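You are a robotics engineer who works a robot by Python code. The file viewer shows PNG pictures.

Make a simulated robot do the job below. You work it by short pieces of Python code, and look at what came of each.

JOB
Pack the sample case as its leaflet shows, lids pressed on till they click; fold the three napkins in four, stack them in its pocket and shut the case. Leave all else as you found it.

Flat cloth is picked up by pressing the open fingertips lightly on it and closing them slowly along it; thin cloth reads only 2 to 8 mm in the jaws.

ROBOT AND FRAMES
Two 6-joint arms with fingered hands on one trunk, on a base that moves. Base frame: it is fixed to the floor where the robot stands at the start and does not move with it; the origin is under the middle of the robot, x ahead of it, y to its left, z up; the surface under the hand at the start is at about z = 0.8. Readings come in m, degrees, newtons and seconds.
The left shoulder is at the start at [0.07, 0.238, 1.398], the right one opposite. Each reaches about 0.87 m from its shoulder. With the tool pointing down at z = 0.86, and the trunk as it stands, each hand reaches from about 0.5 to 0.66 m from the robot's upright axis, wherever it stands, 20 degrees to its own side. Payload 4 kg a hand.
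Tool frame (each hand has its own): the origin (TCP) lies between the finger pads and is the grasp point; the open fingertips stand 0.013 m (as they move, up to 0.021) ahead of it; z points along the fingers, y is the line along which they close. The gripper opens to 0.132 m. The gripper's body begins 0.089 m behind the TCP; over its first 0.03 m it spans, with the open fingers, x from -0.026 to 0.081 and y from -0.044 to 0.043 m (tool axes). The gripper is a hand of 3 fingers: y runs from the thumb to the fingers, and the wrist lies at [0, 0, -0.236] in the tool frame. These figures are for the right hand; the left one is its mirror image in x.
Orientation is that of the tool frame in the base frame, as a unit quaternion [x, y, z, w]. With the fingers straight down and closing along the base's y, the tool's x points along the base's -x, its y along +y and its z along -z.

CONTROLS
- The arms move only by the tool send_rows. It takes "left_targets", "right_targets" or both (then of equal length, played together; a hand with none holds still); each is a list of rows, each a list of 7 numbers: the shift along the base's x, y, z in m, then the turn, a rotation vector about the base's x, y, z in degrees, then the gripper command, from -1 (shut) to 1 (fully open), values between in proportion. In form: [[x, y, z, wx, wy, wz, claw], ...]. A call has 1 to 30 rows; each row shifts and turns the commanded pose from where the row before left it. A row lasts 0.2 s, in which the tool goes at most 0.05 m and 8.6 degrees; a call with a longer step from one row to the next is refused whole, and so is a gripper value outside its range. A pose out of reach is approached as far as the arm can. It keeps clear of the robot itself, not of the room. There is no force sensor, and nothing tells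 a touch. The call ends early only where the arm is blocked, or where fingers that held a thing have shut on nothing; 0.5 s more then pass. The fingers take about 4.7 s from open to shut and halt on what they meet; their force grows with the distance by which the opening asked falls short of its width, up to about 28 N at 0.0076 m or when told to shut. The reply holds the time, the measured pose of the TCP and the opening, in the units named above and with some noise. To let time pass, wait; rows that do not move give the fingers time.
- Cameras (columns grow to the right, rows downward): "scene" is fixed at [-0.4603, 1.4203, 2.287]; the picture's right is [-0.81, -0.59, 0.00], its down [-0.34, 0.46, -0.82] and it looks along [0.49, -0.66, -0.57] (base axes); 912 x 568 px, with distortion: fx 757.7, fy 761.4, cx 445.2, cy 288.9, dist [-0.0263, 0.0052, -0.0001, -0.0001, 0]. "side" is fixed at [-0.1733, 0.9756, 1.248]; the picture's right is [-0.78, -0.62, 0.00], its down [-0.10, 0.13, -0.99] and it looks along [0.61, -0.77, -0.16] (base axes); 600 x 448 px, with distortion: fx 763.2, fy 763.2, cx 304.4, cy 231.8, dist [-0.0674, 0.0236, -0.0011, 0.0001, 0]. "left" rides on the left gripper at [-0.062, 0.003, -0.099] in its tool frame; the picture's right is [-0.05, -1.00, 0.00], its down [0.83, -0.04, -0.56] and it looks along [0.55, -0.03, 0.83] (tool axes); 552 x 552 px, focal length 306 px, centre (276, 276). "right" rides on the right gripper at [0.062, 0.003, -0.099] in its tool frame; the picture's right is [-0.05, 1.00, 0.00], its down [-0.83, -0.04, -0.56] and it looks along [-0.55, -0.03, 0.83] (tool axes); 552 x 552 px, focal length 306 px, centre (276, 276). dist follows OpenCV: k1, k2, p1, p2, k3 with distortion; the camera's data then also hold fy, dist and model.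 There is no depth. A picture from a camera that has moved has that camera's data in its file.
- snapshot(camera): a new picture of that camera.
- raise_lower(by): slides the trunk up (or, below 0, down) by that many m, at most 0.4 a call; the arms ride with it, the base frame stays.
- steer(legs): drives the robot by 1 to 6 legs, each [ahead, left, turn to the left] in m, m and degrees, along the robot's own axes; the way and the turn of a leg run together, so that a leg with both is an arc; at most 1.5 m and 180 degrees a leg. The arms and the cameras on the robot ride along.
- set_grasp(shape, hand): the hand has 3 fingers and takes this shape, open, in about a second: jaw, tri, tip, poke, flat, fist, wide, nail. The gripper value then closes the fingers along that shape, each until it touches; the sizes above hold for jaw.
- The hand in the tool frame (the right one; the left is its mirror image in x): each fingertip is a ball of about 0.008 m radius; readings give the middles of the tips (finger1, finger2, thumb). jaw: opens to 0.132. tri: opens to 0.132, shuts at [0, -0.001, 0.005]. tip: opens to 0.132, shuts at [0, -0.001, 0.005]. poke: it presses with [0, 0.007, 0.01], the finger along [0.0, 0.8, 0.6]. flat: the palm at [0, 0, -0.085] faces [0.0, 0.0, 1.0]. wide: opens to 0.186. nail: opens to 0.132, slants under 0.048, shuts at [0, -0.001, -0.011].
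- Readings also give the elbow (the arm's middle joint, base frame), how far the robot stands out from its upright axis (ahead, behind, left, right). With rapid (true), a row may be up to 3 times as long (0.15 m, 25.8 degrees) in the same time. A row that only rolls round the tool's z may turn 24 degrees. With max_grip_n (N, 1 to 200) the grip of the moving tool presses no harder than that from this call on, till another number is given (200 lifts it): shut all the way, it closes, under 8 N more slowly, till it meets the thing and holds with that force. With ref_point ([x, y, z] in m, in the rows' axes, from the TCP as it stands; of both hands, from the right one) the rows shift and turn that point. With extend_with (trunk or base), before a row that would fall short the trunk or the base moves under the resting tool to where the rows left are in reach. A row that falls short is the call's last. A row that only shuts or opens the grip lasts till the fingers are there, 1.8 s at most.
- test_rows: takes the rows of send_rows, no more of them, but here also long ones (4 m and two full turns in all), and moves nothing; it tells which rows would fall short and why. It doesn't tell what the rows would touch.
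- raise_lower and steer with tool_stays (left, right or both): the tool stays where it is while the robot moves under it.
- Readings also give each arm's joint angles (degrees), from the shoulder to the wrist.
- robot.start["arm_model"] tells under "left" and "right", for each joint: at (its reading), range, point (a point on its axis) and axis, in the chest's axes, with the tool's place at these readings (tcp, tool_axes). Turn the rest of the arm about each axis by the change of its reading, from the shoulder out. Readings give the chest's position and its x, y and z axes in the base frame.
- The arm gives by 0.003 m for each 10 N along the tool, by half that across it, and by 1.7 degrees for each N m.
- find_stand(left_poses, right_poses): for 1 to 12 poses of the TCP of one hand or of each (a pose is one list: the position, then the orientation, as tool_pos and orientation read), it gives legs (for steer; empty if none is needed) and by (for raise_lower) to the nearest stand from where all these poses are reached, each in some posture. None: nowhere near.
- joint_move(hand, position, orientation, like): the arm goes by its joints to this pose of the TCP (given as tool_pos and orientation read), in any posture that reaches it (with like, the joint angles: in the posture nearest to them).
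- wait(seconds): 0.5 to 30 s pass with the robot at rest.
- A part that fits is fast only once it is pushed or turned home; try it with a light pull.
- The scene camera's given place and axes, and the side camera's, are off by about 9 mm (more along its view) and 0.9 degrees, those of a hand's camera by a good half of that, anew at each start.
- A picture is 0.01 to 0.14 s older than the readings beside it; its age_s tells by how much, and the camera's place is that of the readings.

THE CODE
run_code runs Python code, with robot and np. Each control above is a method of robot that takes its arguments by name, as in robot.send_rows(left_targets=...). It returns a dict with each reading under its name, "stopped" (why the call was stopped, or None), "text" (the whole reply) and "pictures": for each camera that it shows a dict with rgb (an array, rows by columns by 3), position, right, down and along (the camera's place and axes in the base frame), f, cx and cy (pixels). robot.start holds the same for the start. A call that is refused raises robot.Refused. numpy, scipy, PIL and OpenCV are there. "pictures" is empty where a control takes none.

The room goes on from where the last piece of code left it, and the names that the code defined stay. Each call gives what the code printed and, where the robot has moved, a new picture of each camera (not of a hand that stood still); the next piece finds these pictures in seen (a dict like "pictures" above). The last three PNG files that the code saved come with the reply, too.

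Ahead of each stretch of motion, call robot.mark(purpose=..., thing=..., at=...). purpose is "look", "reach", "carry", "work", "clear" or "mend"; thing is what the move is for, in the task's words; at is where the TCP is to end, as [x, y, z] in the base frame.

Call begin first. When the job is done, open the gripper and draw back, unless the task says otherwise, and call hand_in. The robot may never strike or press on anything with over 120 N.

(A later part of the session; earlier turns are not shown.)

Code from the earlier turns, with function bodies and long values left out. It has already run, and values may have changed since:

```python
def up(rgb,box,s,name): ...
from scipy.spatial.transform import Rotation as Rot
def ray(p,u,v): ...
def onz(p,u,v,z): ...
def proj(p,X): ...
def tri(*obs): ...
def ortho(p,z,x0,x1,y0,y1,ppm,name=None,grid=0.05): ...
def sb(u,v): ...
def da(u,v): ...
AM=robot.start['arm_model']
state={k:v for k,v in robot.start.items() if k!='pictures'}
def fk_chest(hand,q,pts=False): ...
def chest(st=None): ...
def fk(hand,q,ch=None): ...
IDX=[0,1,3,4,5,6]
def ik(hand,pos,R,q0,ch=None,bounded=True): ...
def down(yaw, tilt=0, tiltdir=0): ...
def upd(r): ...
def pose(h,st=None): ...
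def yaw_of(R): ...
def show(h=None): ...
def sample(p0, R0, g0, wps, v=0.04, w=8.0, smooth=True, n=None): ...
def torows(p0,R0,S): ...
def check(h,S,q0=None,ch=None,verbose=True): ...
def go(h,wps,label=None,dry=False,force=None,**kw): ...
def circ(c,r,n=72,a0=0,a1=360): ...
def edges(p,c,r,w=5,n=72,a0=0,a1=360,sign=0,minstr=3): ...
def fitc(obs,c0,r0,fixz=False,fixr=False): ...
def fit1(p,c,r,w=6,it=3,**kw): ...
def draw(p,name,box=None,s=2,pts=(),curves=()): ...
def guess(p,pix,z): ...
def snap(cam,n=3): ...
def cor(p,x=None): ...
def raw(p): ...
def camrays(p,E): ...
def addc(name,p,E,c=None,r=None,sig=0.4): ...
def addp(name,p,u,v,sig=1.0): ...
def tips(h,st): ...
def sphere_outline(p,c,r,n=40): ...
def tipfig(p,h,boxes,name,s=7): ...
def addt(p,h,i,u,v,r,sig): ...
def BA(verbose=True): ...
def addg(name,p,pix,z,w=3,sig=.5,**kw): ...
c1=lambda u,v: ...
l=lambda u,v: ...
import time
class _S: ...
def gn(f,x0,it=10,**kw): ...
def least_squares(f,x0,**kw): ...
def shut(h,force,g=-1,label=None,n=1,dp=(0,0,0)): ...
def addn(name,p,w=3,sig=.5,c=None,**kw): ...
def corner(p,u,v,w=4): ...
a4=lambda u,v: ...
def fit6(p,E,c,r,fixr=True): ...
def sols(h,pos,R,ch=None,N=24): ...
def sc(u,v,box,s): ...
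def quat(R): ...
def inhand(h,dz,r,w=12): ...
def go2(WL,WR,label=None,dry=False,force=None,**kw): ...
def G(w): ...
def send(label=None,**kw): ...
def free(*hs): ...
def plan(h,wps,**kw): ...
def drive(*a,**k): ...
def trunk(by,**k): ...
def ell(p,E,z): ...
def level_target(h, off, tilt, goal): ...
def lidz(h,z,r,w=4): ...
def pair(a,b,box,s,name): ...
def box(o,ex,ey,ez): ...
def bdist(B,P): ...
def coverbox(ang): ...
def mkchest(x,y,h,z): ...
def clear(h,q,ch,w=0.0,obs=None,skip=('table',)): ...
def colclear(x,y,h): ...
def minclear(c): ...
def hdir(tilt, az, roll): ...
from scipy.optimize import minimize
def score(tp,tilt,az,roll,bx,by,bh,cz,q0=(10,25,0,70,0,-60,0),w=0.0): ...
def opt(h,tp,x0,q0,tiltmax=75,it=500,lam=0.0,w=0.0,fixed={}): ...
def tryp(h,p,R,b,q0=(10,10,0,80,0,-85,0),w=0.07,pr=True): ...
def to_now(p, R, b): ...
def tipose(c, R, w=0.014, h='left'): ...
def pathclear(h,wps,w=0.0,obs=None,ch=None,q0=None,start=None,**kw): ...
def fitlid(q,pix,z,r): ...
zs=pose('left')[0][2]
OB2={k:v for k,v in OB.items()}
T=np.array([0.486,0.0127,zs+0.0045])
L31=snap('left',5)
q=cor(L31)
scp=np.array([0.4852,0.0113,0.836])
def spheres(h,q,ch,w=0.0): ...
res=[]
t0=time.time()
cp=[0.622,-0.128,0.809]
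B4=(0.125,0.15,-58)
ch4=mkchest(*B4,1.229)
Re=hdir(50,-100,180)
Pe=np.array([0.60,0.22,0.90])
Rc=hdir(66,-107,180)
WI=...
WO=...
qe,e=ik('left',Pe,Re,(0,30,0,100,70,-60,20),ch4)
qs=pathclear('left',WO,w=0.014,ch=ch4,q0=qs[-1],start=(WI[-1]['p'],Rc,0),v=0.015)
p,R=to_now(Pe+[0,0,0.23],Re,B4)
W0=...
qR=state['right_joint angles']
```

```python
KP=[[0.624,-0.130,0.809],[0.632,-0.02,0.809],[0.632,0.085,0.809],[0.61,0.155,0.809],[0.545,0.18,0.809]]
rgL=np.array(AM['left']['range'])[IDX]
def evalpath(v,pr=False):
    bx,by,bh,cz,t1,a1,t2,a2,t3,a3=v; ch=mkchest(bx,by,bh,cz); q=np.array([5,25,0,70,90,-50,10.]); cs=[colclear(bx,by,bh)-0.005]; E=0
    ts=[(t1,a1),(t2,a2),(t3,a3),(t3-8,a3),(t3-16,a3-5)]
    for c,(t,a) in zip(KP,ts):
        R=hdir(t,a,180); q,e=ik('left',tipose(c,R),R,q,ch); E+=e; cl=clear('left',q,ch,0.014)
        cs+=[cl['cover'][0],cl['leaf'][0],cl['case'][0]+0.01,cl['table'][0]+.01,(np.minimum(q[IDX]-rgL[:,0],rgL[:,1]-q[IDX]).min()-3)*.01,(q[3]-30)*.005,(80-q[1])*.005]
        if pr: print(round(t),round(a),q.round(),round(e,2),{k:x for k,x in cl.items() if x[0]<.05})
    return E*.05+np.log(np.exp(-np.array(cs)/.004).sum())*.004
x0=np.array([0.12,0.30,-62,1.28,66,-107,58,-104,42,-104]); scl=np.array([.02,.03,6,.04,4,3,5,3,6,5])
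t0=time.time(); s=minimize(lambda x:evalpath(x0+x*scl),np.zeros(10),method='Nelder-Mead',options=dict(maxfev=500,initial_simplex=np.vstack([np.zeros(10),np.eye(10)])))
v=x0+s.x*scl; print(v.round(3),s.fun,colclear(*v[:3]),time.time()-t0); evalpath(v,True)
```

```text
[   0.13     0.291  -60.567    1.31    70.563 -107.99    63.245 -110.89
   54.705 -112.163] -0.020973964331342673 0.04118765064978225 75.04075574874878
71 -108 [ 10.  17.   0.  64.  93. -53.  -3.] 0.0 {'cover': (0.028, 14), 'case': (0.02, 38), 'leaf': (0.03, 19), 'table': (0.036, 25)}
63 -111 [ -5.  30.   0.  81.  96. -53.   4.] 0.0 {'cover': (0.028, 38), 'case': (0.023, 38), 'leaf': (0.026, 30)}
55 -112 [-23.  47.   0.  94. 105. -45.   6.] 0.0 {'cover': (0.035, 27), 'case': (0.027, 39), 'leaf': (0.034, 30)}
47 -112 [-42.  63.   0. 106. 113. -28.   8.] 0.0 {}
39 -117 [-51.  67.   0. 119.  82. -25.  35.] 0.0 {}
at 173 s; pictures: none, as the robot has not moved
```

```python
B4=(0.125,0.29,-60); ch4=mkchest(*B4,1.309)
H=lambda t,a:hdir(t,a,180)
def K(c,t,a,**k): return dict(p=tipose(c,H(t,a)),R=H(t,a),**k)
Re=H(42,-113); Pe=np.array([0.605,0.17,0.875])
WI=[K([0.636,0.085,0.838],55,-112),K([0.635,-0.02,0.83],63,-111),K([0.628,-0.095,0.826],69,-109)]
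WO=[K([0.624,-0.130,0.809],70,-108),K([0.633,-0.02,0.809],63,-111),K([0.632,0.085,0.809],55,-112),K([0.61,0.155,0.809],46,-112),K([0.545,0.18,0.809],36,-118)]
qe,e=ik('left',Pe,Re,(-30,50,0,100,90,-40,20),ch4); print(qe.round(),e)
qs=pathclear('left',WI,w=0.014,ch=ch4,q0=qe,start=(Pe,Re,0),v=0.015)
qs=pathclear('left',WO,w=0.014,ch=ch4,q0=qs[-1],start=(WI[-1]['p'],WI[-1]['R'],0),v=0.015)
for cz in(1.40,1.44):
    tryp('left',[0.552,0.172,0.814],down(235),(*B4,cz),w=0.07); tryp('left',[0.51,0.17,0.92],down(225),(*B4,cz),w=0.06); tryp('left',[0.48,0.02,0.92],down(180),(*B4,cz),w=0.06); tryp('left',[0.4852,0.0113,0.848],down(180),(*B4,cz),w=0.06)
p,R=to_now(Pe+[0,0,0.15],Re,B4); print(p,R[:,2],yaw_of(R))
W0=[dict(p=[0.485,0.012,0.875],R=down(180),v=0.025,g=G(0.062)),dict(p=[0.465,0.03,0.945],R=down(195),g=G(0.05)),dict(p=p,R=R,g=G(0.014))]
pathclear('left',W0,w=0.05,obs=OB2); go('left',W0,dry=True)
for s in np.linspace(0,1,5):
    b=np.array(state['robot x, y, heading'])*(1-s)+np.array(B4)*s
    print(minclear(clear('left',qe,mkchest(*b,1.459),.014)),minclear(clear('right',qR,mkchest(*b,1.459),.09,skip=())),minclear(clear('left',qe,mkchest(*B4,1.459-.15*s),.014)),clear('right',qR,mkchest(*B4,1.459-.15*s),.09,skip=())['case'],round(colclear(*b),3))
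```

```text
[-55.  90.   0. 109. 157. -17. -19.] 1.8872196496764158
left n 19 maxerr 1.33 qmin [-55.  22.   0.  73.  93. -54. -25.] qmax [  6.  90.   0. 109. 164. -16.  10.] end [  6.  22.   0.  73.  93. -54.   2.]
   {'cover': (0.009, 38, 'row', 8), 'case': (0.022, 38, 'row', 18), 'leaf': (0.032, 30, 'row', 17), 'table': (0.056, 25, 'row', 18)}
left n 28 maxerr 0.00 qmin [-48.  17.   0.  65.  77. -55.  -2.] qmax [ 11.  66.   0. 119. 109. -27.  40.] end [-48.  66.   0. 119.  77. -30.  40.]
   {'cover': (0.019, 38, 'row', 0), 'case': (0.02, 38, 'row', 2), 'leaf': (0.025, 30, 'row', 6), 'table': (0.039, 25, 'row', 2)}
[0.552 0.172 0.814] (0.125, 0.29, -60, 1.4) [-18.  16.   0. 105.  15. -87.  29.] 0.0 {'cover': (0.027, 26), 'case': (0.017, 27)} col 0.048
[0.51 0.17 0.92] (0.125, 0.29, -60, 1.4) [ -20.   13.    0.  127.   13. -106.   23.] 0.0 {'cover': (0.03, 30), 'case': (0.035, 36)} col 0.048
[0.48 0.02 0.92] (0.125, 0.29, -60, 1.4) [   1.  -15.    0.  107.  -15. -107.  -34.] 0.0 {'cover': (0.059, 32), 'case': (0.022, 32)} col 0.048
[0.485 0.011 0.848] (0.125, 0.29, -60, 1.4) [  1. -11.   0.  93. -11. -95. -31.] 0.0 {'cover': (0.043, 30), 'case': (-0.05, 32)} col 0.048
[0.552 0.172 0.814] (0.125, 0.29, -60, 1.44) [-16.  13.   0.  96.  13. -80.  26.] 0.0 {'cover': (0.027, 26), 'case': (0.017, 27)} col 0.048
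[0.51 0.17 0.92] (0.125, 0.29, -60, 1.44) [-21.  11.   0. 121.  10. -99.  21.] 0.0 {'cover': (0.03, 30), 'case': (0.035, 36)} col 0.048
[0.48 0.02 0.92] (0.125, 0.29, -60, 1.44) [  -0.  -13.    0.  101.  -13. -100.  -32.] 0.0 {'cover': (0.059, 32), 'case': (0.022, 32)} col 0.048
[0.485 0.011 0.848] (0.125, 0.29, -60, 1.44) [  2. -10.   0.  86. -10. -88. -29.] 0.0 {'cover': (0.043, 30), 'case': (-0.05, 32)} col 0.048
[0.5389 0.1472 1.025 ] [ 0.0711 -0.6653 -0.7431] -83.89999999999999
left n 16 maxerr 1.77 qmin [ -54.   -5.    0.   92.   -5. -104.  -60.] qmax [ -7.  90.   0. 117. 156. -17.  23.] end [-54.  90.   0. 108. 156. -18. -18.]
   {'cover': (0.018, 30, 'row', 10), 'case': (0.02, 38, 'row', 0), 'back': (0.03, 30, 'row', 0), 'pk1': (0.046, 35, 'row', 0), 'pk2': (0.062, 35, 'row', 0)}
left n 16 maxerr 1.77 qmin [ -54.   -5.    0.   92.   -5. -104.  -60.] qmax [ -7.  90.   0. 117. 156. -17.  23.] end [-54.  90.   0. 108. 156. -18. -18.]
left hand would fall short: row 14, 15, 16 (row 14: the arm can't take that pose from this posture; short by 0.005 m and 2.0 degrees; the last pose is in reach with the trunk moved by -0.55 m; with extend_with the robot looks for a place from which the rows are in reach)
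left fingertips at the last pose, as now bent (base frame): [[0.578, 0.138, 1.029], [0.576, 0.156, 1.013], [0.499, 0.14, 1.022]]
0.032 0.08 0.035 (0.157, 32) 0.156
0.022 0.08 0.038 (0.141, 32) 0.129
0.025 0.094 0.042 (0.131, 31) 0.102
0.03 0.122 0.047 (0.126, 30) 0.075
0.035 0.157 0.055 (0.111, 27) 0.048
at 173 s; pictures: scene, side
```

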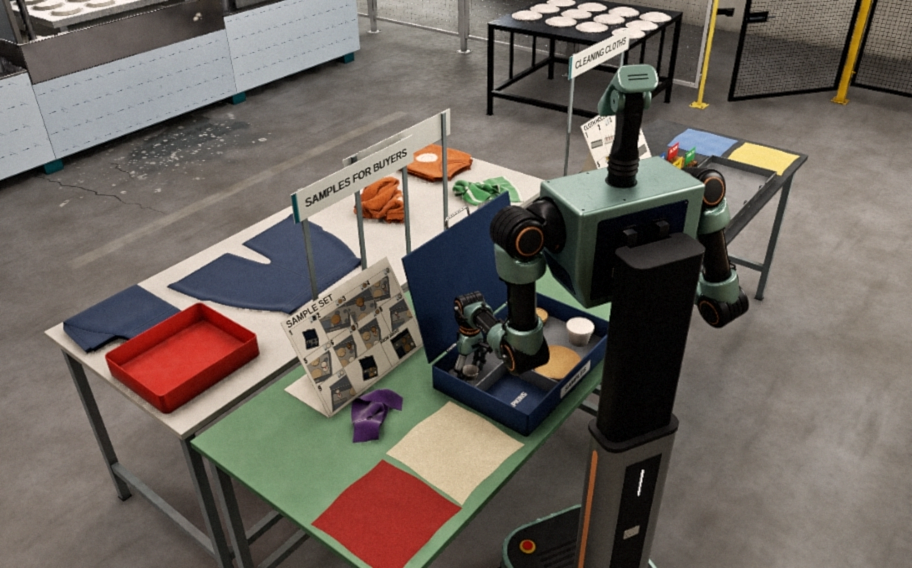

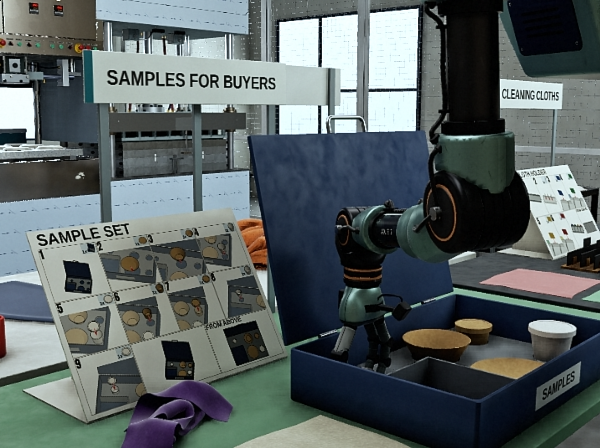

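```python
chH=mkchest(*B4,1.459)
P1=np.array([0.54,0.23,0.95]); R1_=H(12,-115)
p,R=to_now(P1,R1_,B4); print(p,R[:,2],yaw_of(R))
W0=[dict(p=[0.485,0.012,0.875],R=down(180),v=0.025,g=G(0.062)),dict(p=[0.465,0.03,0.94],R=down(200),g=G(0.05)),dict(p=p,R=R,g=G(0.014))]
qs=pathclear('left',W0,w=0.05,obs=OB2); q1=qs[-1]
for s in np.linspace(0,1,5):
    b=np.array(state['robot x, y, heading'])*(1-s)+np.array(B4)*s
    print(minclear(clear('left',q1,mkchest(*b,1.459),.014)),end=' ')
WE=[dict(p=[0.605,0.18,0.885],R=H(32,-113)),K([0.642,0.10,0.836],50,-112),K([0.640,0.045,0.832],57,-111)]
qs=pathclear('left',WE,w=0.014,ch=chH,q0=q1,start=(P1,R1_,0),v=0.015); q_=qs[-1]
for cz in(1.42,1.38,1.34,1.309):
    q_=tryp('left',WE[-1]['p'],WE[-1]['R'],(*B4,cz),q0=q_,w=0.014)
WI=[K([0.638,-0.02,0.828],63,-111),K([0.629,-0.095,0.824],69,-109)]
qs=pathclear('left',WI,w=0.014,ch=ch4,q0=q_,start=(WE[-1]['p'],WE[-1]['R'],0),v=0.015)
go('left',W0,dry=True)
```

```text
[0.4529 0.168  0.95  ] [ 0.0149 -0.2074 -0.9781] -85.89999999999999
left n 15 maxerr 0.00 qmin [ -41.   -5.    0.   92.   -5. -102.  -60.] qmax [ -7.  52.   0. 124.  45. -63.  60.] end [-41.  52.   0. 124.  45. -63.  60.]
   {'cover': (0.043, 30, 'row', 0), 'case': (0.02, 38, 'row', 0), 'back': (0.03, 30, 'row', 0), 'pk1': (0.046, 35, 'row', 0), 'pk2': (0.062, 35, 'row', 0)}
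0.072 0.081 0.078 0.083 0.091 left n 18 maxerr 0.00 qmin [-41.  26.   0.  54.  46. -61. -19.] qmax [ -0.  52.   0. 123. 100. -48.  59.] end [ -0.  26.   0.  54. 100. -57. -19.]
   {'cover': (0.013, 38, 'row', 16), 'case': (0.027, 38, 'row', 17), 'leaf': (0.036, 30, 'row', 17)}
[0.625 0.048 0.853] (0.125, 0.29, -60, 1.42) [ -6.  29.   0.  67.  98. -55.  -9.] 0.0 {'cover': (0.013, 38), 'case': (0.027, 38), 'leaf': (0.036, 30)} col 0.048
[0.625 0.048 0.853] (0.125, 0.29, -60, 1.38) [-10.  33.   0.  78.  98. -53.  -1.] 0.0 {'cover': (0.013, 38), 'case': (0.027, 38), 'leaf': (0.036, 30)} col 0.048
[0.625 0.048 0.853] (0.125, 0.29, -60, 1.34) [-13.  39.   0.  87.  99. -51.   7.] 0.0 {'cover': (0.013, 38), 'case': (0.027, 38), 'leaf': (0.036, 30)} col 0.048
[0.625 0.048 0.853] (0.125, 0.29, -60, 1.309) [-16.  43.   0.  93. 100. -48.  12.] 0.0 {'cover': (0.013, 38), 'case': (0.027, 38), 'leaf': (0.036, 30)} col 0.048
left n 11 maxerr 0.00 qmin [-14.  22.   0.  72.  93. -54.   2.] qmax [  6.  42.   0.  92. 100. -49.  12.] end [  6.  22.   0.  72.  93. -54.   2.]
   {'cover': (0.013, 38, 'row', 0), 'case': (0.023, 38, 'row', 10), 'leaf': (0.03, 30, 'row', 4), 'table': (0.054, 25, 'row', 10)}
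left n 15 maxerr 0.00 qmin [ -41.   -5.    0.   92.   -5. -102.  -60.] qmax [ -7.  52.   0. 124.  45. -63.  60.] end [-41.  52.   0. 124.  45. -63.  60.]
every row is in reach
left fingertips at the last pose, as now bent (base frame): [[0.491, 0.157, 0.948], [0.49, 0.181, 0.943], [0.413, 0.164, 0.946]]
at 173 s; pictures: scene, side
```

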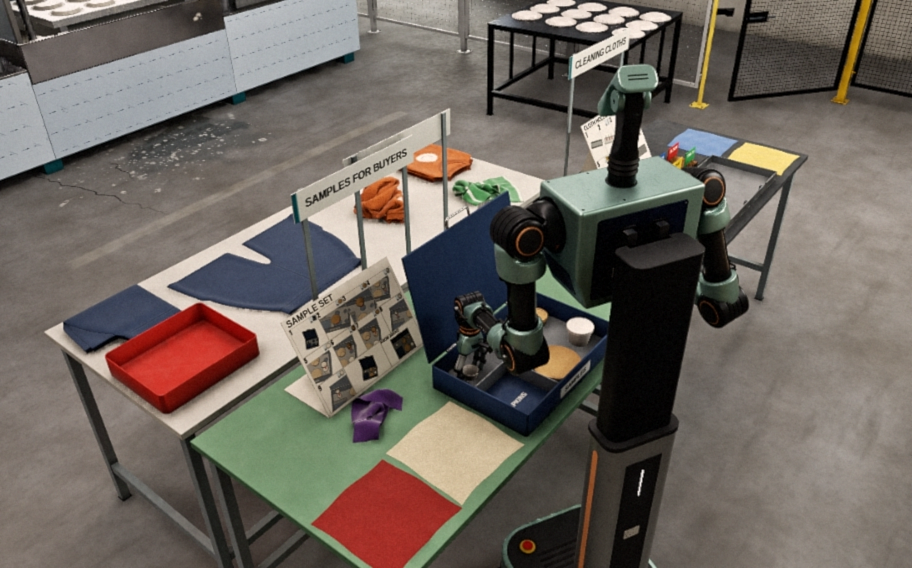

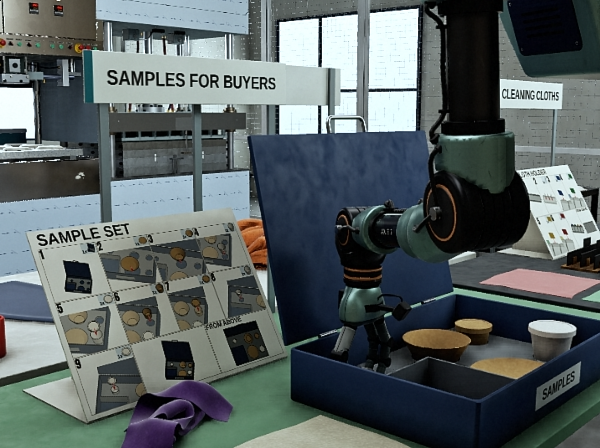

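```python
go('left',W0,'x')
robot.mark(purpose='reach',thing='small white lid',at=[0.61,-0.13,0.826])
drive(*B4); print('col',colclear(*state['robot x, y, heading']))
WE=[dict(p=[0.608,0.18,0.885],R=H(32,-113)),K([0.646,0.10,0.836],50,-112),K([0.645,0.045,0.830],57,-111)]
qs=pathclear('left',WE,w=0.014,v=0.015); go('left',WE,dry=True)
```

```text
left [0.4529 0.1686 0.9499] yaw -85.9 z [ 0.017 -0.203 -0.979] open 0.0153 q [-41.2, 52.8, 0.0, 124.6, 44.5, -63.0, 60.9]
t 176.2 base [0.0611, 0.0186, -31.0] chest [0.0581, 0.0198, 1.4589] stopped None
  off [ 0.      0.0006 -0.0001]
left [0.5439 0.2197 0.9497] yaw -116.1 z [-0.091 -0.185 -0.978] open 0.0139 q [-41.3, 52.8, 0.0, 124.7, 44.5, -63.0, 60.9]
right [ 0.0334 -0.1067  0.9759] yaw -151.4 z [ 0.002 -0.001 -1.   ] open 0.0918 q [-20.1, 13.8, 0.0, 126.4, 13.7, -105.3, 8.9]
t 178.7 base [0.1266, 0.2888, -61.1] chest [0.1284, 0.2897, 1.4589] stopped None
col 0.043843578761179225
left n 17 maxerr 0.00 qmin [-40.  27.   0.  54.  46. -61. -20.] qmax [ -1.  52.   0. 122. 102. -46.  59.] end [ -1.  27.   0.  54. 102. -56. -20.]
   {'cover': (0.018, 38, 'row', 15), 'case': (0.032, 38, 'row', 15), 'leaf': (0.031, 30, 'row', 16)}
left n 8 maxerr 0.00 qmin [-40.  27.   0.  54.  49. -58. -20.] qmax [ -1.  52.   0. 120. 102. -46.  56.] end [ -1.  27.   0.  54. 102. -56. -20.]
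every row is in reach
left fingertips at the last pose, as now bent (base frame): [[0.639, 0.031, 0.859], [0.644, 0.043, 0.839], [0.613, 0.049, 0.849]]
at 179 s; pictures: scene, right, left, side
```

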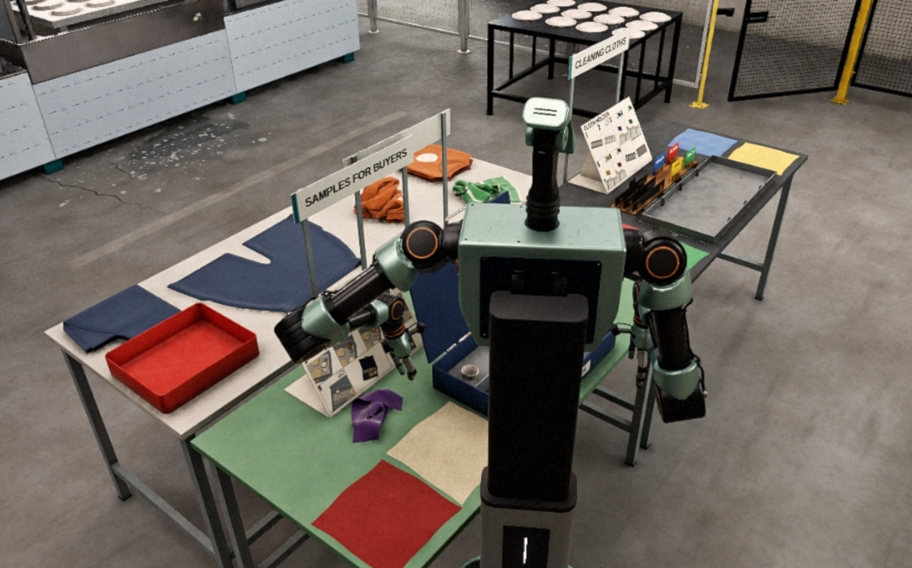

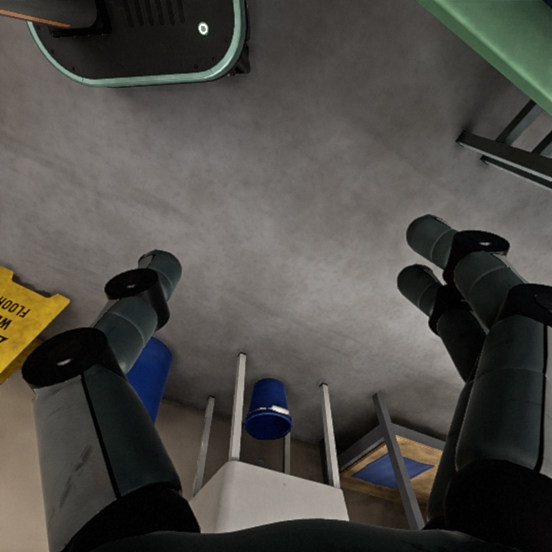

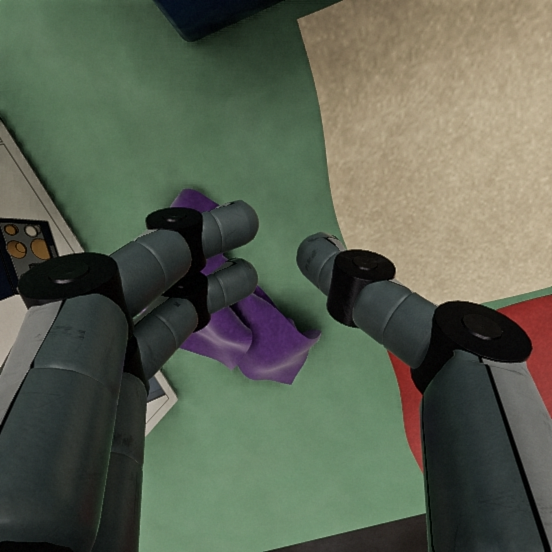

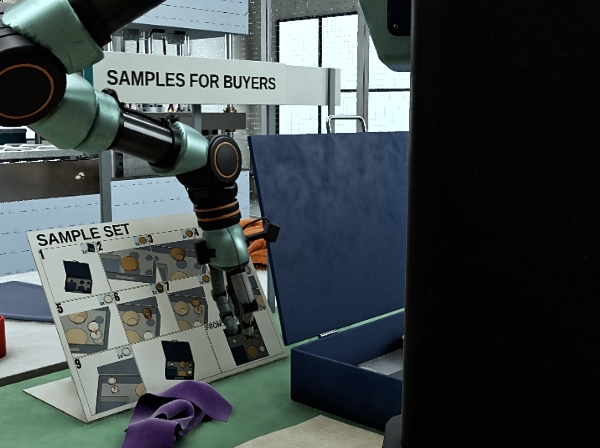

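```python
go('left',WE,'entry',v=0.025,w=6)
trunk(-0.15,tool_stays='left')
L32=snap('left',4); q=cor(L32)
draw(q,'a.png',s=2,curves=[circ([0.611,-0.142,0.808],0.0288)])
```

```text
left [0.6293 0.0462 0.8518] yaw -110.9 z [-0.298 -0.782 -0.547] open 0.0139 q [-2.0, 26.7, 0.0, 55.4, 101.7, -55.6, -19.2]
t 181.2 base [0.1266, 0.2888, -61.1] chest [0.1278, 0.2872, 1.4589] stopped None
  off [-0.0009 -0.002   0.0003]
left [0.6295 0.0466 0.8516] yaw -110.8 z [-0.297 -0.782 -0.547] open 0.0139 q [-18.4, 45.7, 0.0, 93.9, 103.4, -45.6, 11.0]
right [ 0.0325 -0.1077  0.8258] yaw -151.4 z [ 0.002  0.    -1.   ] open 0.0918 q [-20.1, 13.9, 0.0, 126.5, 13.7, -105.3, 9.0]
t 183.9 base [0.1266, 0.2888, -61.2] chest [0.1278, 0.288, 1.3089] stopped None
at 184 s; pictures: scene, right, left, side, a.png
```

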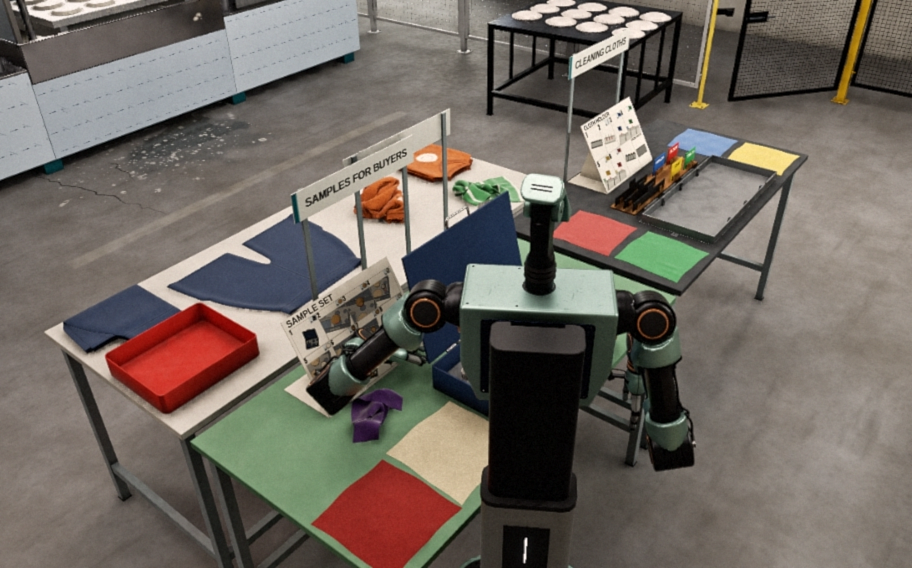

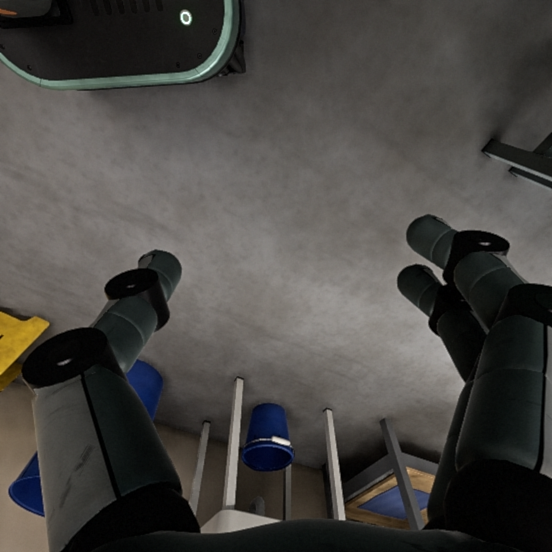

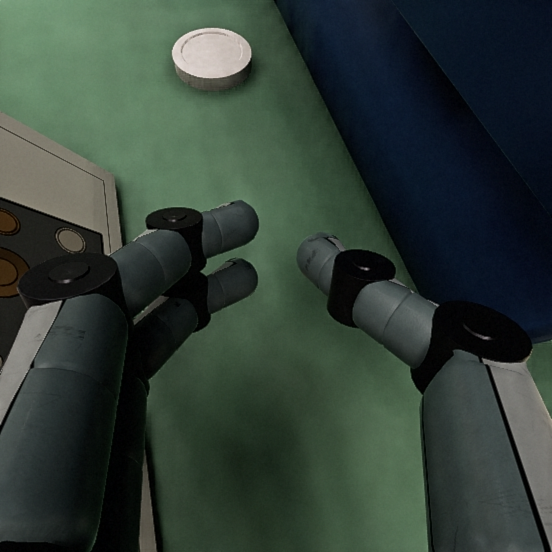

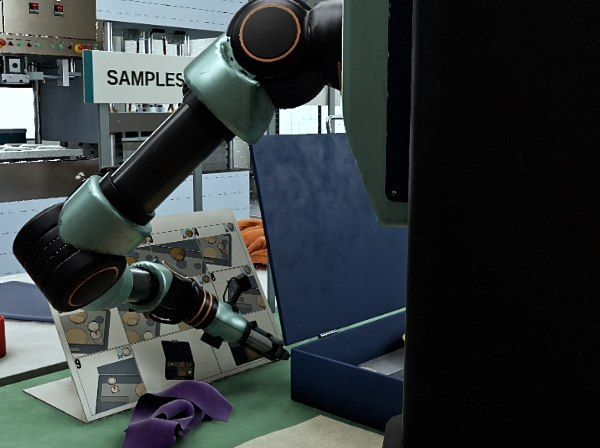

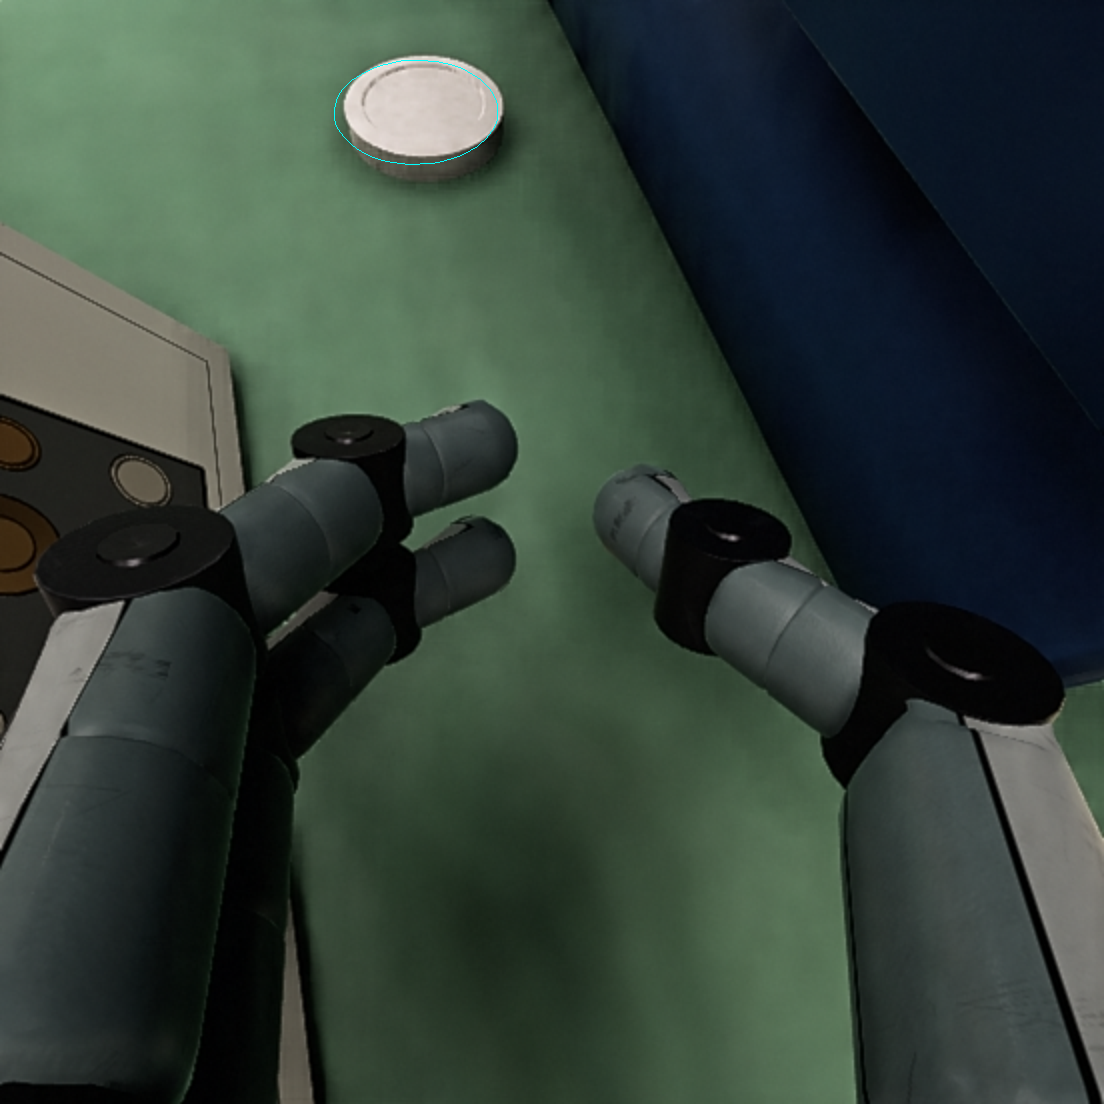

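```python
c,r_=guess(q,[(172,53),(212,27.5),(251.5,53),(212,78.5)],.808); sl,rs,e,E=fit1(q,c,r_,w=1.5,sign=-1); print(sl,rs,e)
print('wall',onz(q,275,0,.80),onz(q,420,297,.80),'leaf corner',onz(q,115,175,.805))
cp=[sl[0]+0.006,sl[1]+0.008]
WI=[K([0.638,-0.02,0.828],63,-111),K([cp[0]+0.007,cp[1]+0.04,0.824],67,-112),K([cp[0],cp[1],0.82],68,-112)]
WP=[K([cp[0],cp[1],0.807],68,-112,v=0.006)]
qs=pathclear('left',WI+WP,w=0.014,v=0.015)
```

```text
[ 0.6078 -0.1448  0.808 ] 0.02826832616126545 0.044330509819138705
wall [ 0.536  -0.2107  0.8   ] [0.5527 0.067  0.8   ] leaf corner [ 0.6891 -0.0558  0.805 ]
left n 16 maxerr 0.00 qmin [-16.  17.   0.  64.  88. -56.  -1.] qmax [ 12.  44.   0.  92. 102. -47.  11.] end [ 12.  17.   0.  64.  89. -56.  -1.]
   {'cover': (0.015, 38, 'row', 8), 'case': (0.014, 38, 'row', 12), 'leaf': (0.029, 19, 'row', 15), 'table': (0.04, 26, 'row', 15)}
at 184 s; pictures: none, as the robot has not moved
```

```python
go('left',WI+WP,'on slid',v=0.022); print(np.array(tips('left',state)))
L33=snap('left',3); draw(cor(L33),'a.png',(130,130,430,400),4,curves=[circ(sl,rs)])
```

```text
left [ 0.5996 -0.1315  0.8306] yaw -112.0 z [-0.346 -0.861 -0.373] open 0.0139 q [11.3, 17.4, 0.0, 65.2, 89.4, -56.1, -1.1]
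t 186.8 base [0.1266, 0.2888, -61.2] chest [0.1271, 0.2874, 1.3092] stopped None
  off [-0.0003 -0.0004  0.0019]
[[ 0.6112 -0.1449  0.8406]
 [ 0.6133 -0.1374  0.8175]
 [ 0.5832 -0.13    0.8298]]
at 187 s; pictures: scene, left, side, a.png
```

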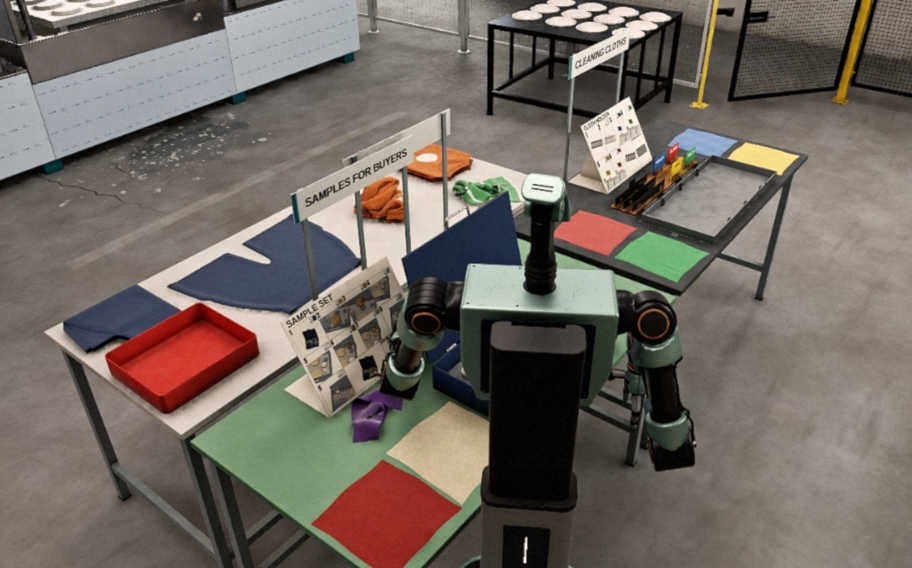

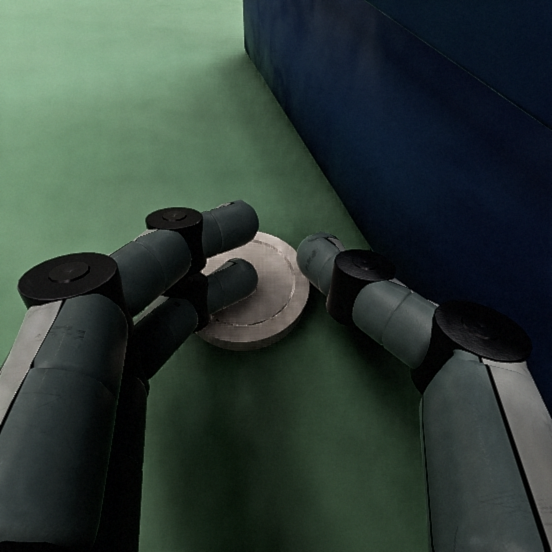

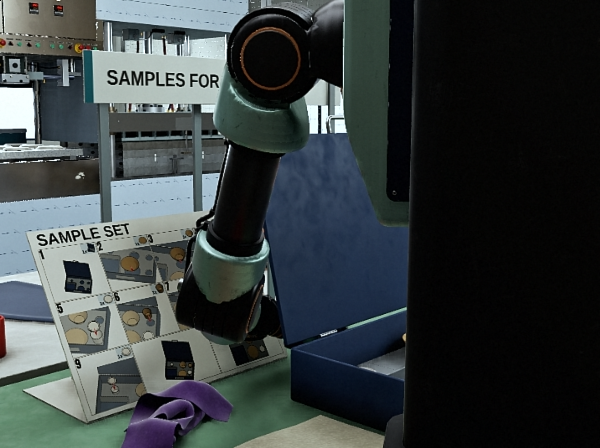

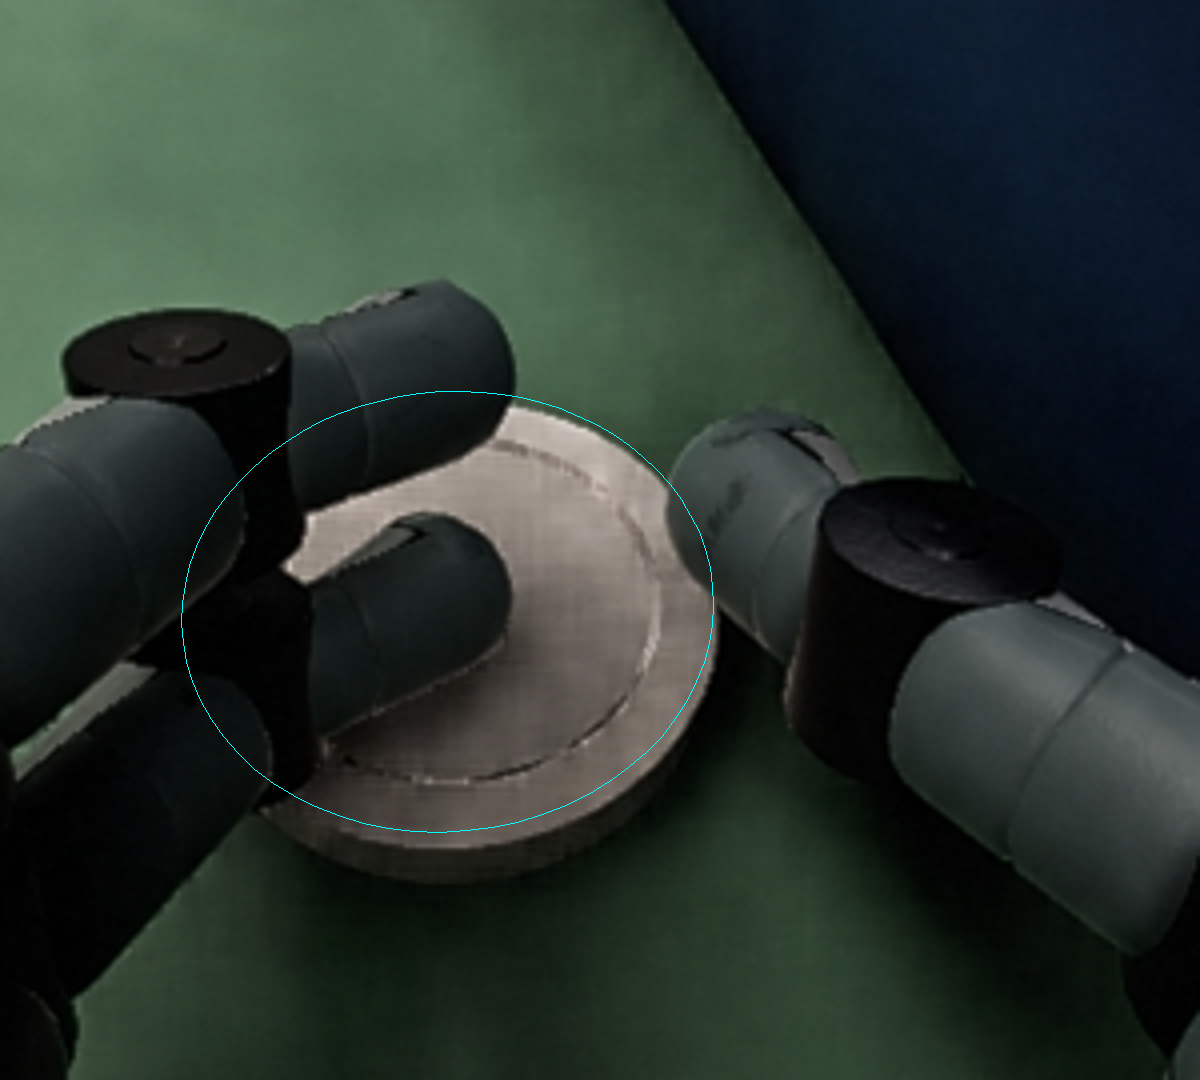

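```python
WO=[K([0.634,-0.03,0.8072],63,-111),K([0.638,0.085,0.8078],55,-112),K([0.612,0.153,0.8083],46,-112),K([0.545,0.178,0.809],36,-118)]
qs=pathclear('left',WO,w=0.014,v=0.017)
robot.mark(purpose='work',thing='small white lid',at=[float(x) for x in WO[-1]['p']])
S,rows=plan('left',WO,v=0.017); print(robot.test_rows(left_targets=rows)['text'])
go('left',WO,'slid out',v=0.017); print(np.array(tips('left',state)))
L34=snap('left',3)
```

```text
left n 23 maxerr 0.00 qmin [-52.  18.   0.  65.  78. -56.  -1.] qmax [ 11.  70.   0. 120. 115. -22.  42.] end [-52.  70.   0. 120.  78. -24.  42.]
   {'cover': (0.024, 14, 'row', 0), 'case': (0.015, 38, 'row', 0), 'leaf': (0.023, 30, 'row', 6), 'table': (0.04, 26, 'row', 0)}
every row is in reach
left fingertips at the last pose, as now bent (base frame): [[0.535, 0.161, 0.831], [0.544, 0.178, 0.817], [0.513, 0.185, 0.825]]
left [0.5287 0.1792 0.8296] yaw -118.5 z [-0.276 -0.522 -0.807] open 0.0122 q [-53.4, 72.2, 0.0, 120.4, 77.7, -21.6, 42.4]
t 192.1 base [0.1265, 0.2888, -61.2] chest [0.1271, 0.2884, 1.309] stopped None
  off [0.0001 0.0001 0.0008]
[[0.5368 0.1611 0.8339]
 [0.5398 0.1808 0.819 ]
 [0.5131 0.1835 0.8263]]
at 192 s; pictures: scene, left, side
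```

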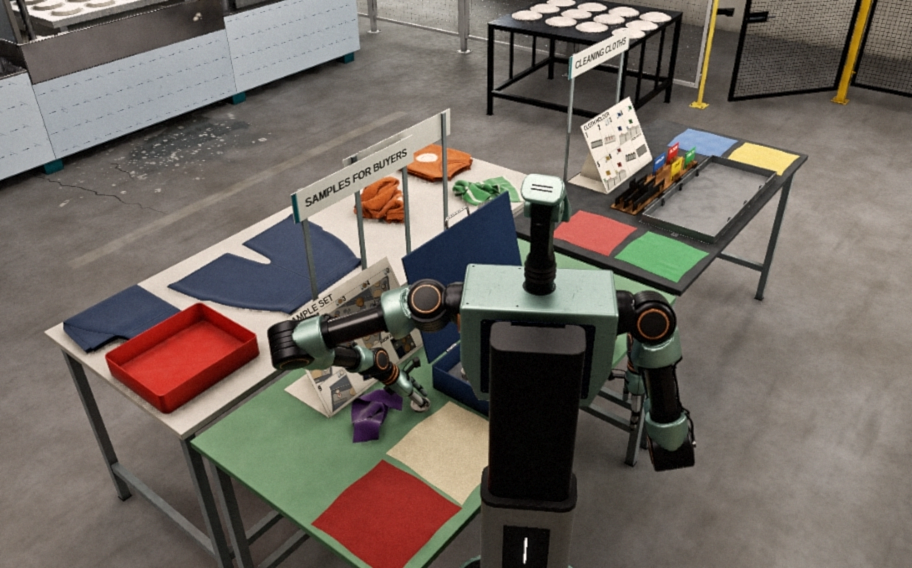

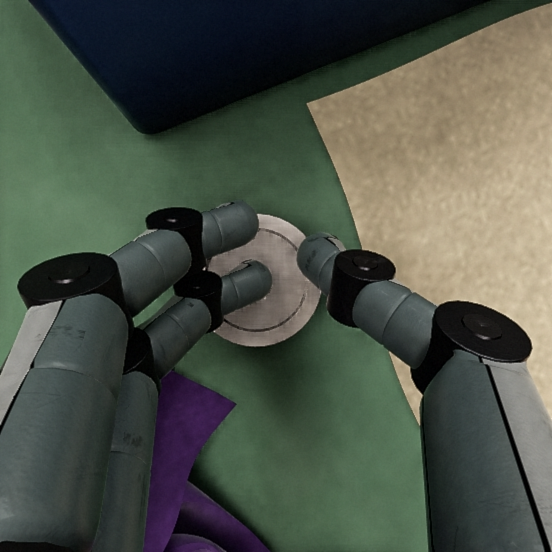

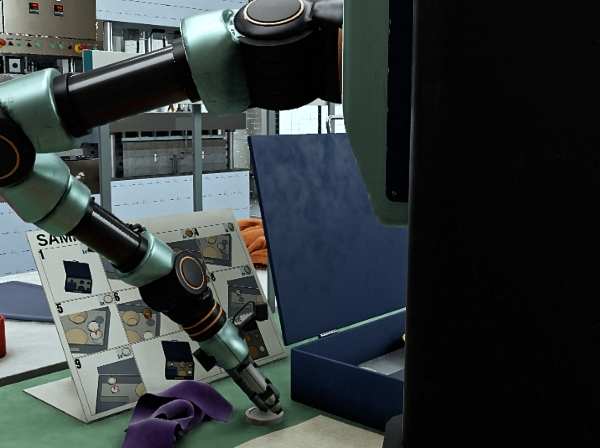

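```python
q=cor(L34); c,r_=guess(q,[(263,214),(300,232),(321,290),(265,346),(222,335)],.808); c,r_,e,E=fit1(q,c,r_,w=1.5,sign=-1,it=2); sl=fitc([(q,E)],c,0.0283,fixz=True,fixr=True)[0]; print(sl,c,r_)
robot.mark(purpose='reach',thing='small white lid',at=[sl[0],sl[1],0.814])
trunk(0.13)
Rg=down(238)@Rot.from_euler('x',-0.6,degrees=True).as_matrix()
W=[dict(p=[sl[0]-0.003,sl[1]+0.002,0.885],R=hdir(8,-122,180),g=G(0.05),n=6),dict(p=[sl[0],sl[1],0.84],R=Rg,g=G(0.07),n=4),dict(p=[sl[0],sl[1],0.816],v=0.012)]
pathclear('left',W,w=None); go('left',W,dry=True)
go('left',W,'at slid'); print(np.array(tips('left',state)))
L35,f_,s_,E=inhand('left',0.808-pose('left')[0][2],0.0283,w=4); print(pose('left')[0]+s_)
```

```text
[0.5374 0.1803 0.808 ] [0.5372 0.1805 0.808 ] 0.02799481029819212
left [0.5282 0.1801 0.9581] yaw -118.5 z [-0.279 -0.52  -0.807] open 0.0136 q [-53.1, 71.6, 0.0, 120.3, 78.1, -22.4, 41.9]
right [ 0.0331 -0.1069  0.9545] yaw -151.4 z [ 0.004  0.001 -1.   ] open 0.0918 q [-20.1, 13.6, 0.0, 126.3, 13.5, -105.2, 8.8]
t 194.4 base [0.1266, 0.2888, -61.2] chest [0.1275, 0.2887, 1.4385] stopped None
left n 13 maxerr 0.00 qmin [-49.  13.   0. 101.  12. -83.  32.] qmax [-21.  66.   0. 120.  72. -31.  46.] end [-21.  13.   0. 101.  12. -79.  32.]
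   {'cover': (0.025, 34, 'row', 9), 'case': (0.021, 27, 'row', 12)}
left n 13 maxerr 0.00 qmin [-49.  13.   0. 101.  12. -83.  32.] qmax [-21.  66.   0. 120.  72. -31.  46.] end [-21.  13.   0. 101.  12. -79.  32.]
every row is in reach
left fingertips at the last pose, as now bent (base frame): [[0.543, 0.161, 0.811], [0.556, 0.182, 0.812], [0.523, 0.188, 0.812]]
left [0.5366 0.1799 0.816 ] yaw -121.8 z [ 0.008 -0.007 -1.   ] open 0.0694 q [-21.2, 13.6, 0.0, 101.3, 12.6, -79.2, 31.9]
t 197.4 base [0.1266, 0.2888, -61.2] chest [0.127, 0.2876, 1.4385] stopped None
  off [-0.0008 -0.0004  0.    ]
[[0.5665 0.1476 0.8117]
 [0.5785 0.1687 0.8095]
 [0.4992 0.2031 0.8115]]
in hand flat [ 0.0016 -0.     -0.008 ] 0.0287 | 6dof [ 0.0014 -0.0001 -0.0085] [-2.8 -1.7] 0.07
[0.538  0.1798 0.8075]
at 197 s; pictures: scene, right, left, side
```

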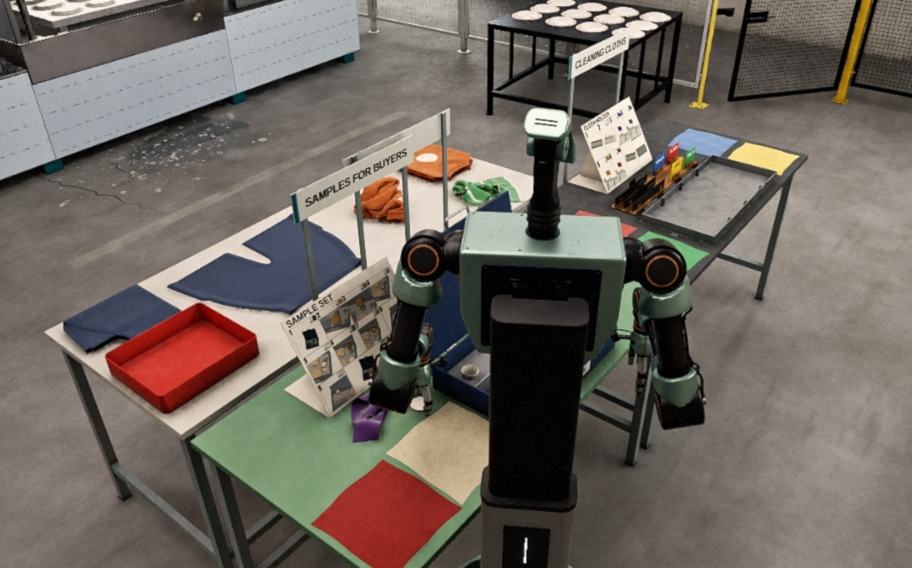

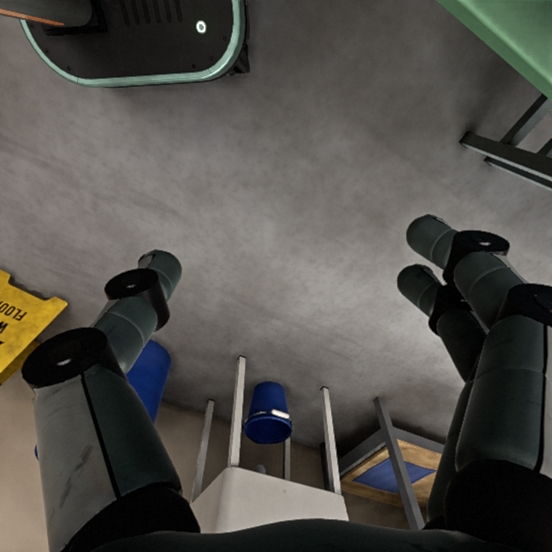

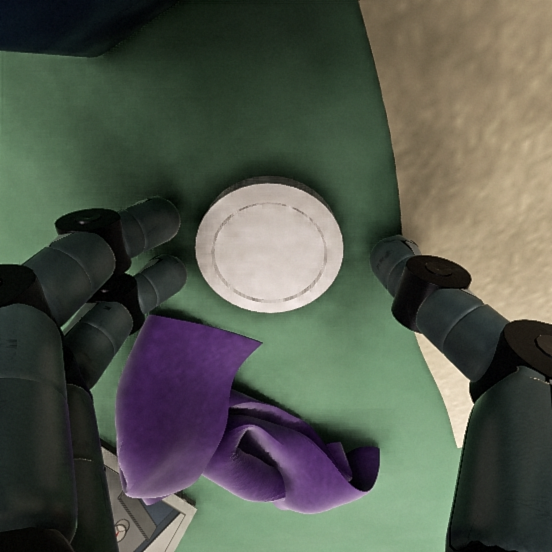

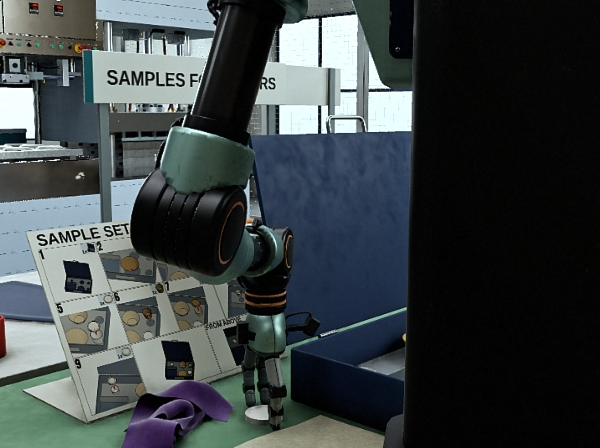

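```python
free()
go('left',[dict(p=[0.5378,0.180,0.8122],R=Rg,n=2,g=G(0.066))],'x',smooth=False)
send('x',left_targets=[[0,0,0,0,0,0,G(0.050)]],max_grip_n=8); show('left')
robot.mark(purpose='carry',thing='small white lid',at=[scp[0],scp[1],0.85])
go('left',[dict(p=[0.5378,0.180,0.826],v=0.007),dict(p=[0.533,0.18,0.85],v=0.02)],'slid up'); print(state['left_fingertips'])
L36,f_,s_,E=inhand('left',-0.009,0.0283,w=4)
W=[dict(p=[0.51,0.172,0.915],R=down(228)),dict(p=[0.482,0.09,0.925],R=down(202)),dict(p=[0.486,0.02,0.91],R=down(180)),dict(p=[scp[0]+0.006,scp[1],0.882])]
pathclear('left',W,w=0.052,obs=OB2); go('left',W+[dict(p=[scp[0],scp[1],0.84])],dry=True)
```

```text
left [0.5377 0.18   0.8142] yaw -121.8 z [ 0.011  0.001 -1.   ] open 0.0605 q [-20.7, 13.4, 0.0, 100.6, 12.1, -79.3, 31.7]
t 198.2 base [0.1266, 0.2888, -61.1] chest [0.1264, 0.2881, 1.4386] stopped None
  off [-0.0001  0.      0.002 ]
left [0.5375 0.1803 0.8142] yaw -121.8 z [ 0.01  -0.001 -1.   ] open 0.05 q [-20.8, 13.4, 0.0, 100.6, 12.2, -79.2, 31.8]
t 199.3 base [0.1266, 0.2888, -61.2] chest [0.1263, 0.2879, 1.4386] stopped None
left [0.5336 0.18   0.8505] yaw -121.8 z [ 0.014 -0.001 -1.   ] open 0.0503 q [-22.7, 14.8, 0.0, 108.7, 12.9, -85.0, 34.0]
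t 201.2 base [0.1266, 0.2888, -61.2] chest [0.127, 0.2878, 1.4385] stopped None
  off [0.0006 0.     0.0005]
[[-0.0117, 0.0329, 0.005], [0.0116, 0.033, 0.0063], [0.0001, -0.0357, 0.0051]]
in hand flat [ 0.0006  0.0008 -0.009 ] 0.0289 | 6dof [ 0.0003  0.0009 -0.0095] [-2.7 -7. ] 0.13
left n 10 maxerr 0.00 qmin [ -23.  -10.    0.   94.  -10. -103.  -30.] qmax [  1.  15.   0. 120.  13. -88.  32.] end [  1.  -9.   0.  94.  -9. -95. -30.]
   {'cover': (0.021, 34, 'row', 0), 'case': (0.021, 40, 'row', 6), 'back': (0.029, 35, 'row', 0), 'pk1': (0.057, 36, 'row', 9), 'pk2': (0.077, 35, 'row', 9)}
left n 11 maxerr 0.00 qmin [ -23.  -10.    0.   86.  -10. -102.  -30.] qmax [  1.  15.   0. 120.  13. -87.  32.] end [  1.  -9.   0.  86.  -9. -87. -28.]
every row is in reach
left fingertips at the last pose, as now bent (base frame): [[0.474, -0.022, 0.835], [0.498, -0.022, 0.834], [0.485, 0.046, 0.835]]
at 201 s; pictures: scene, left, side
```

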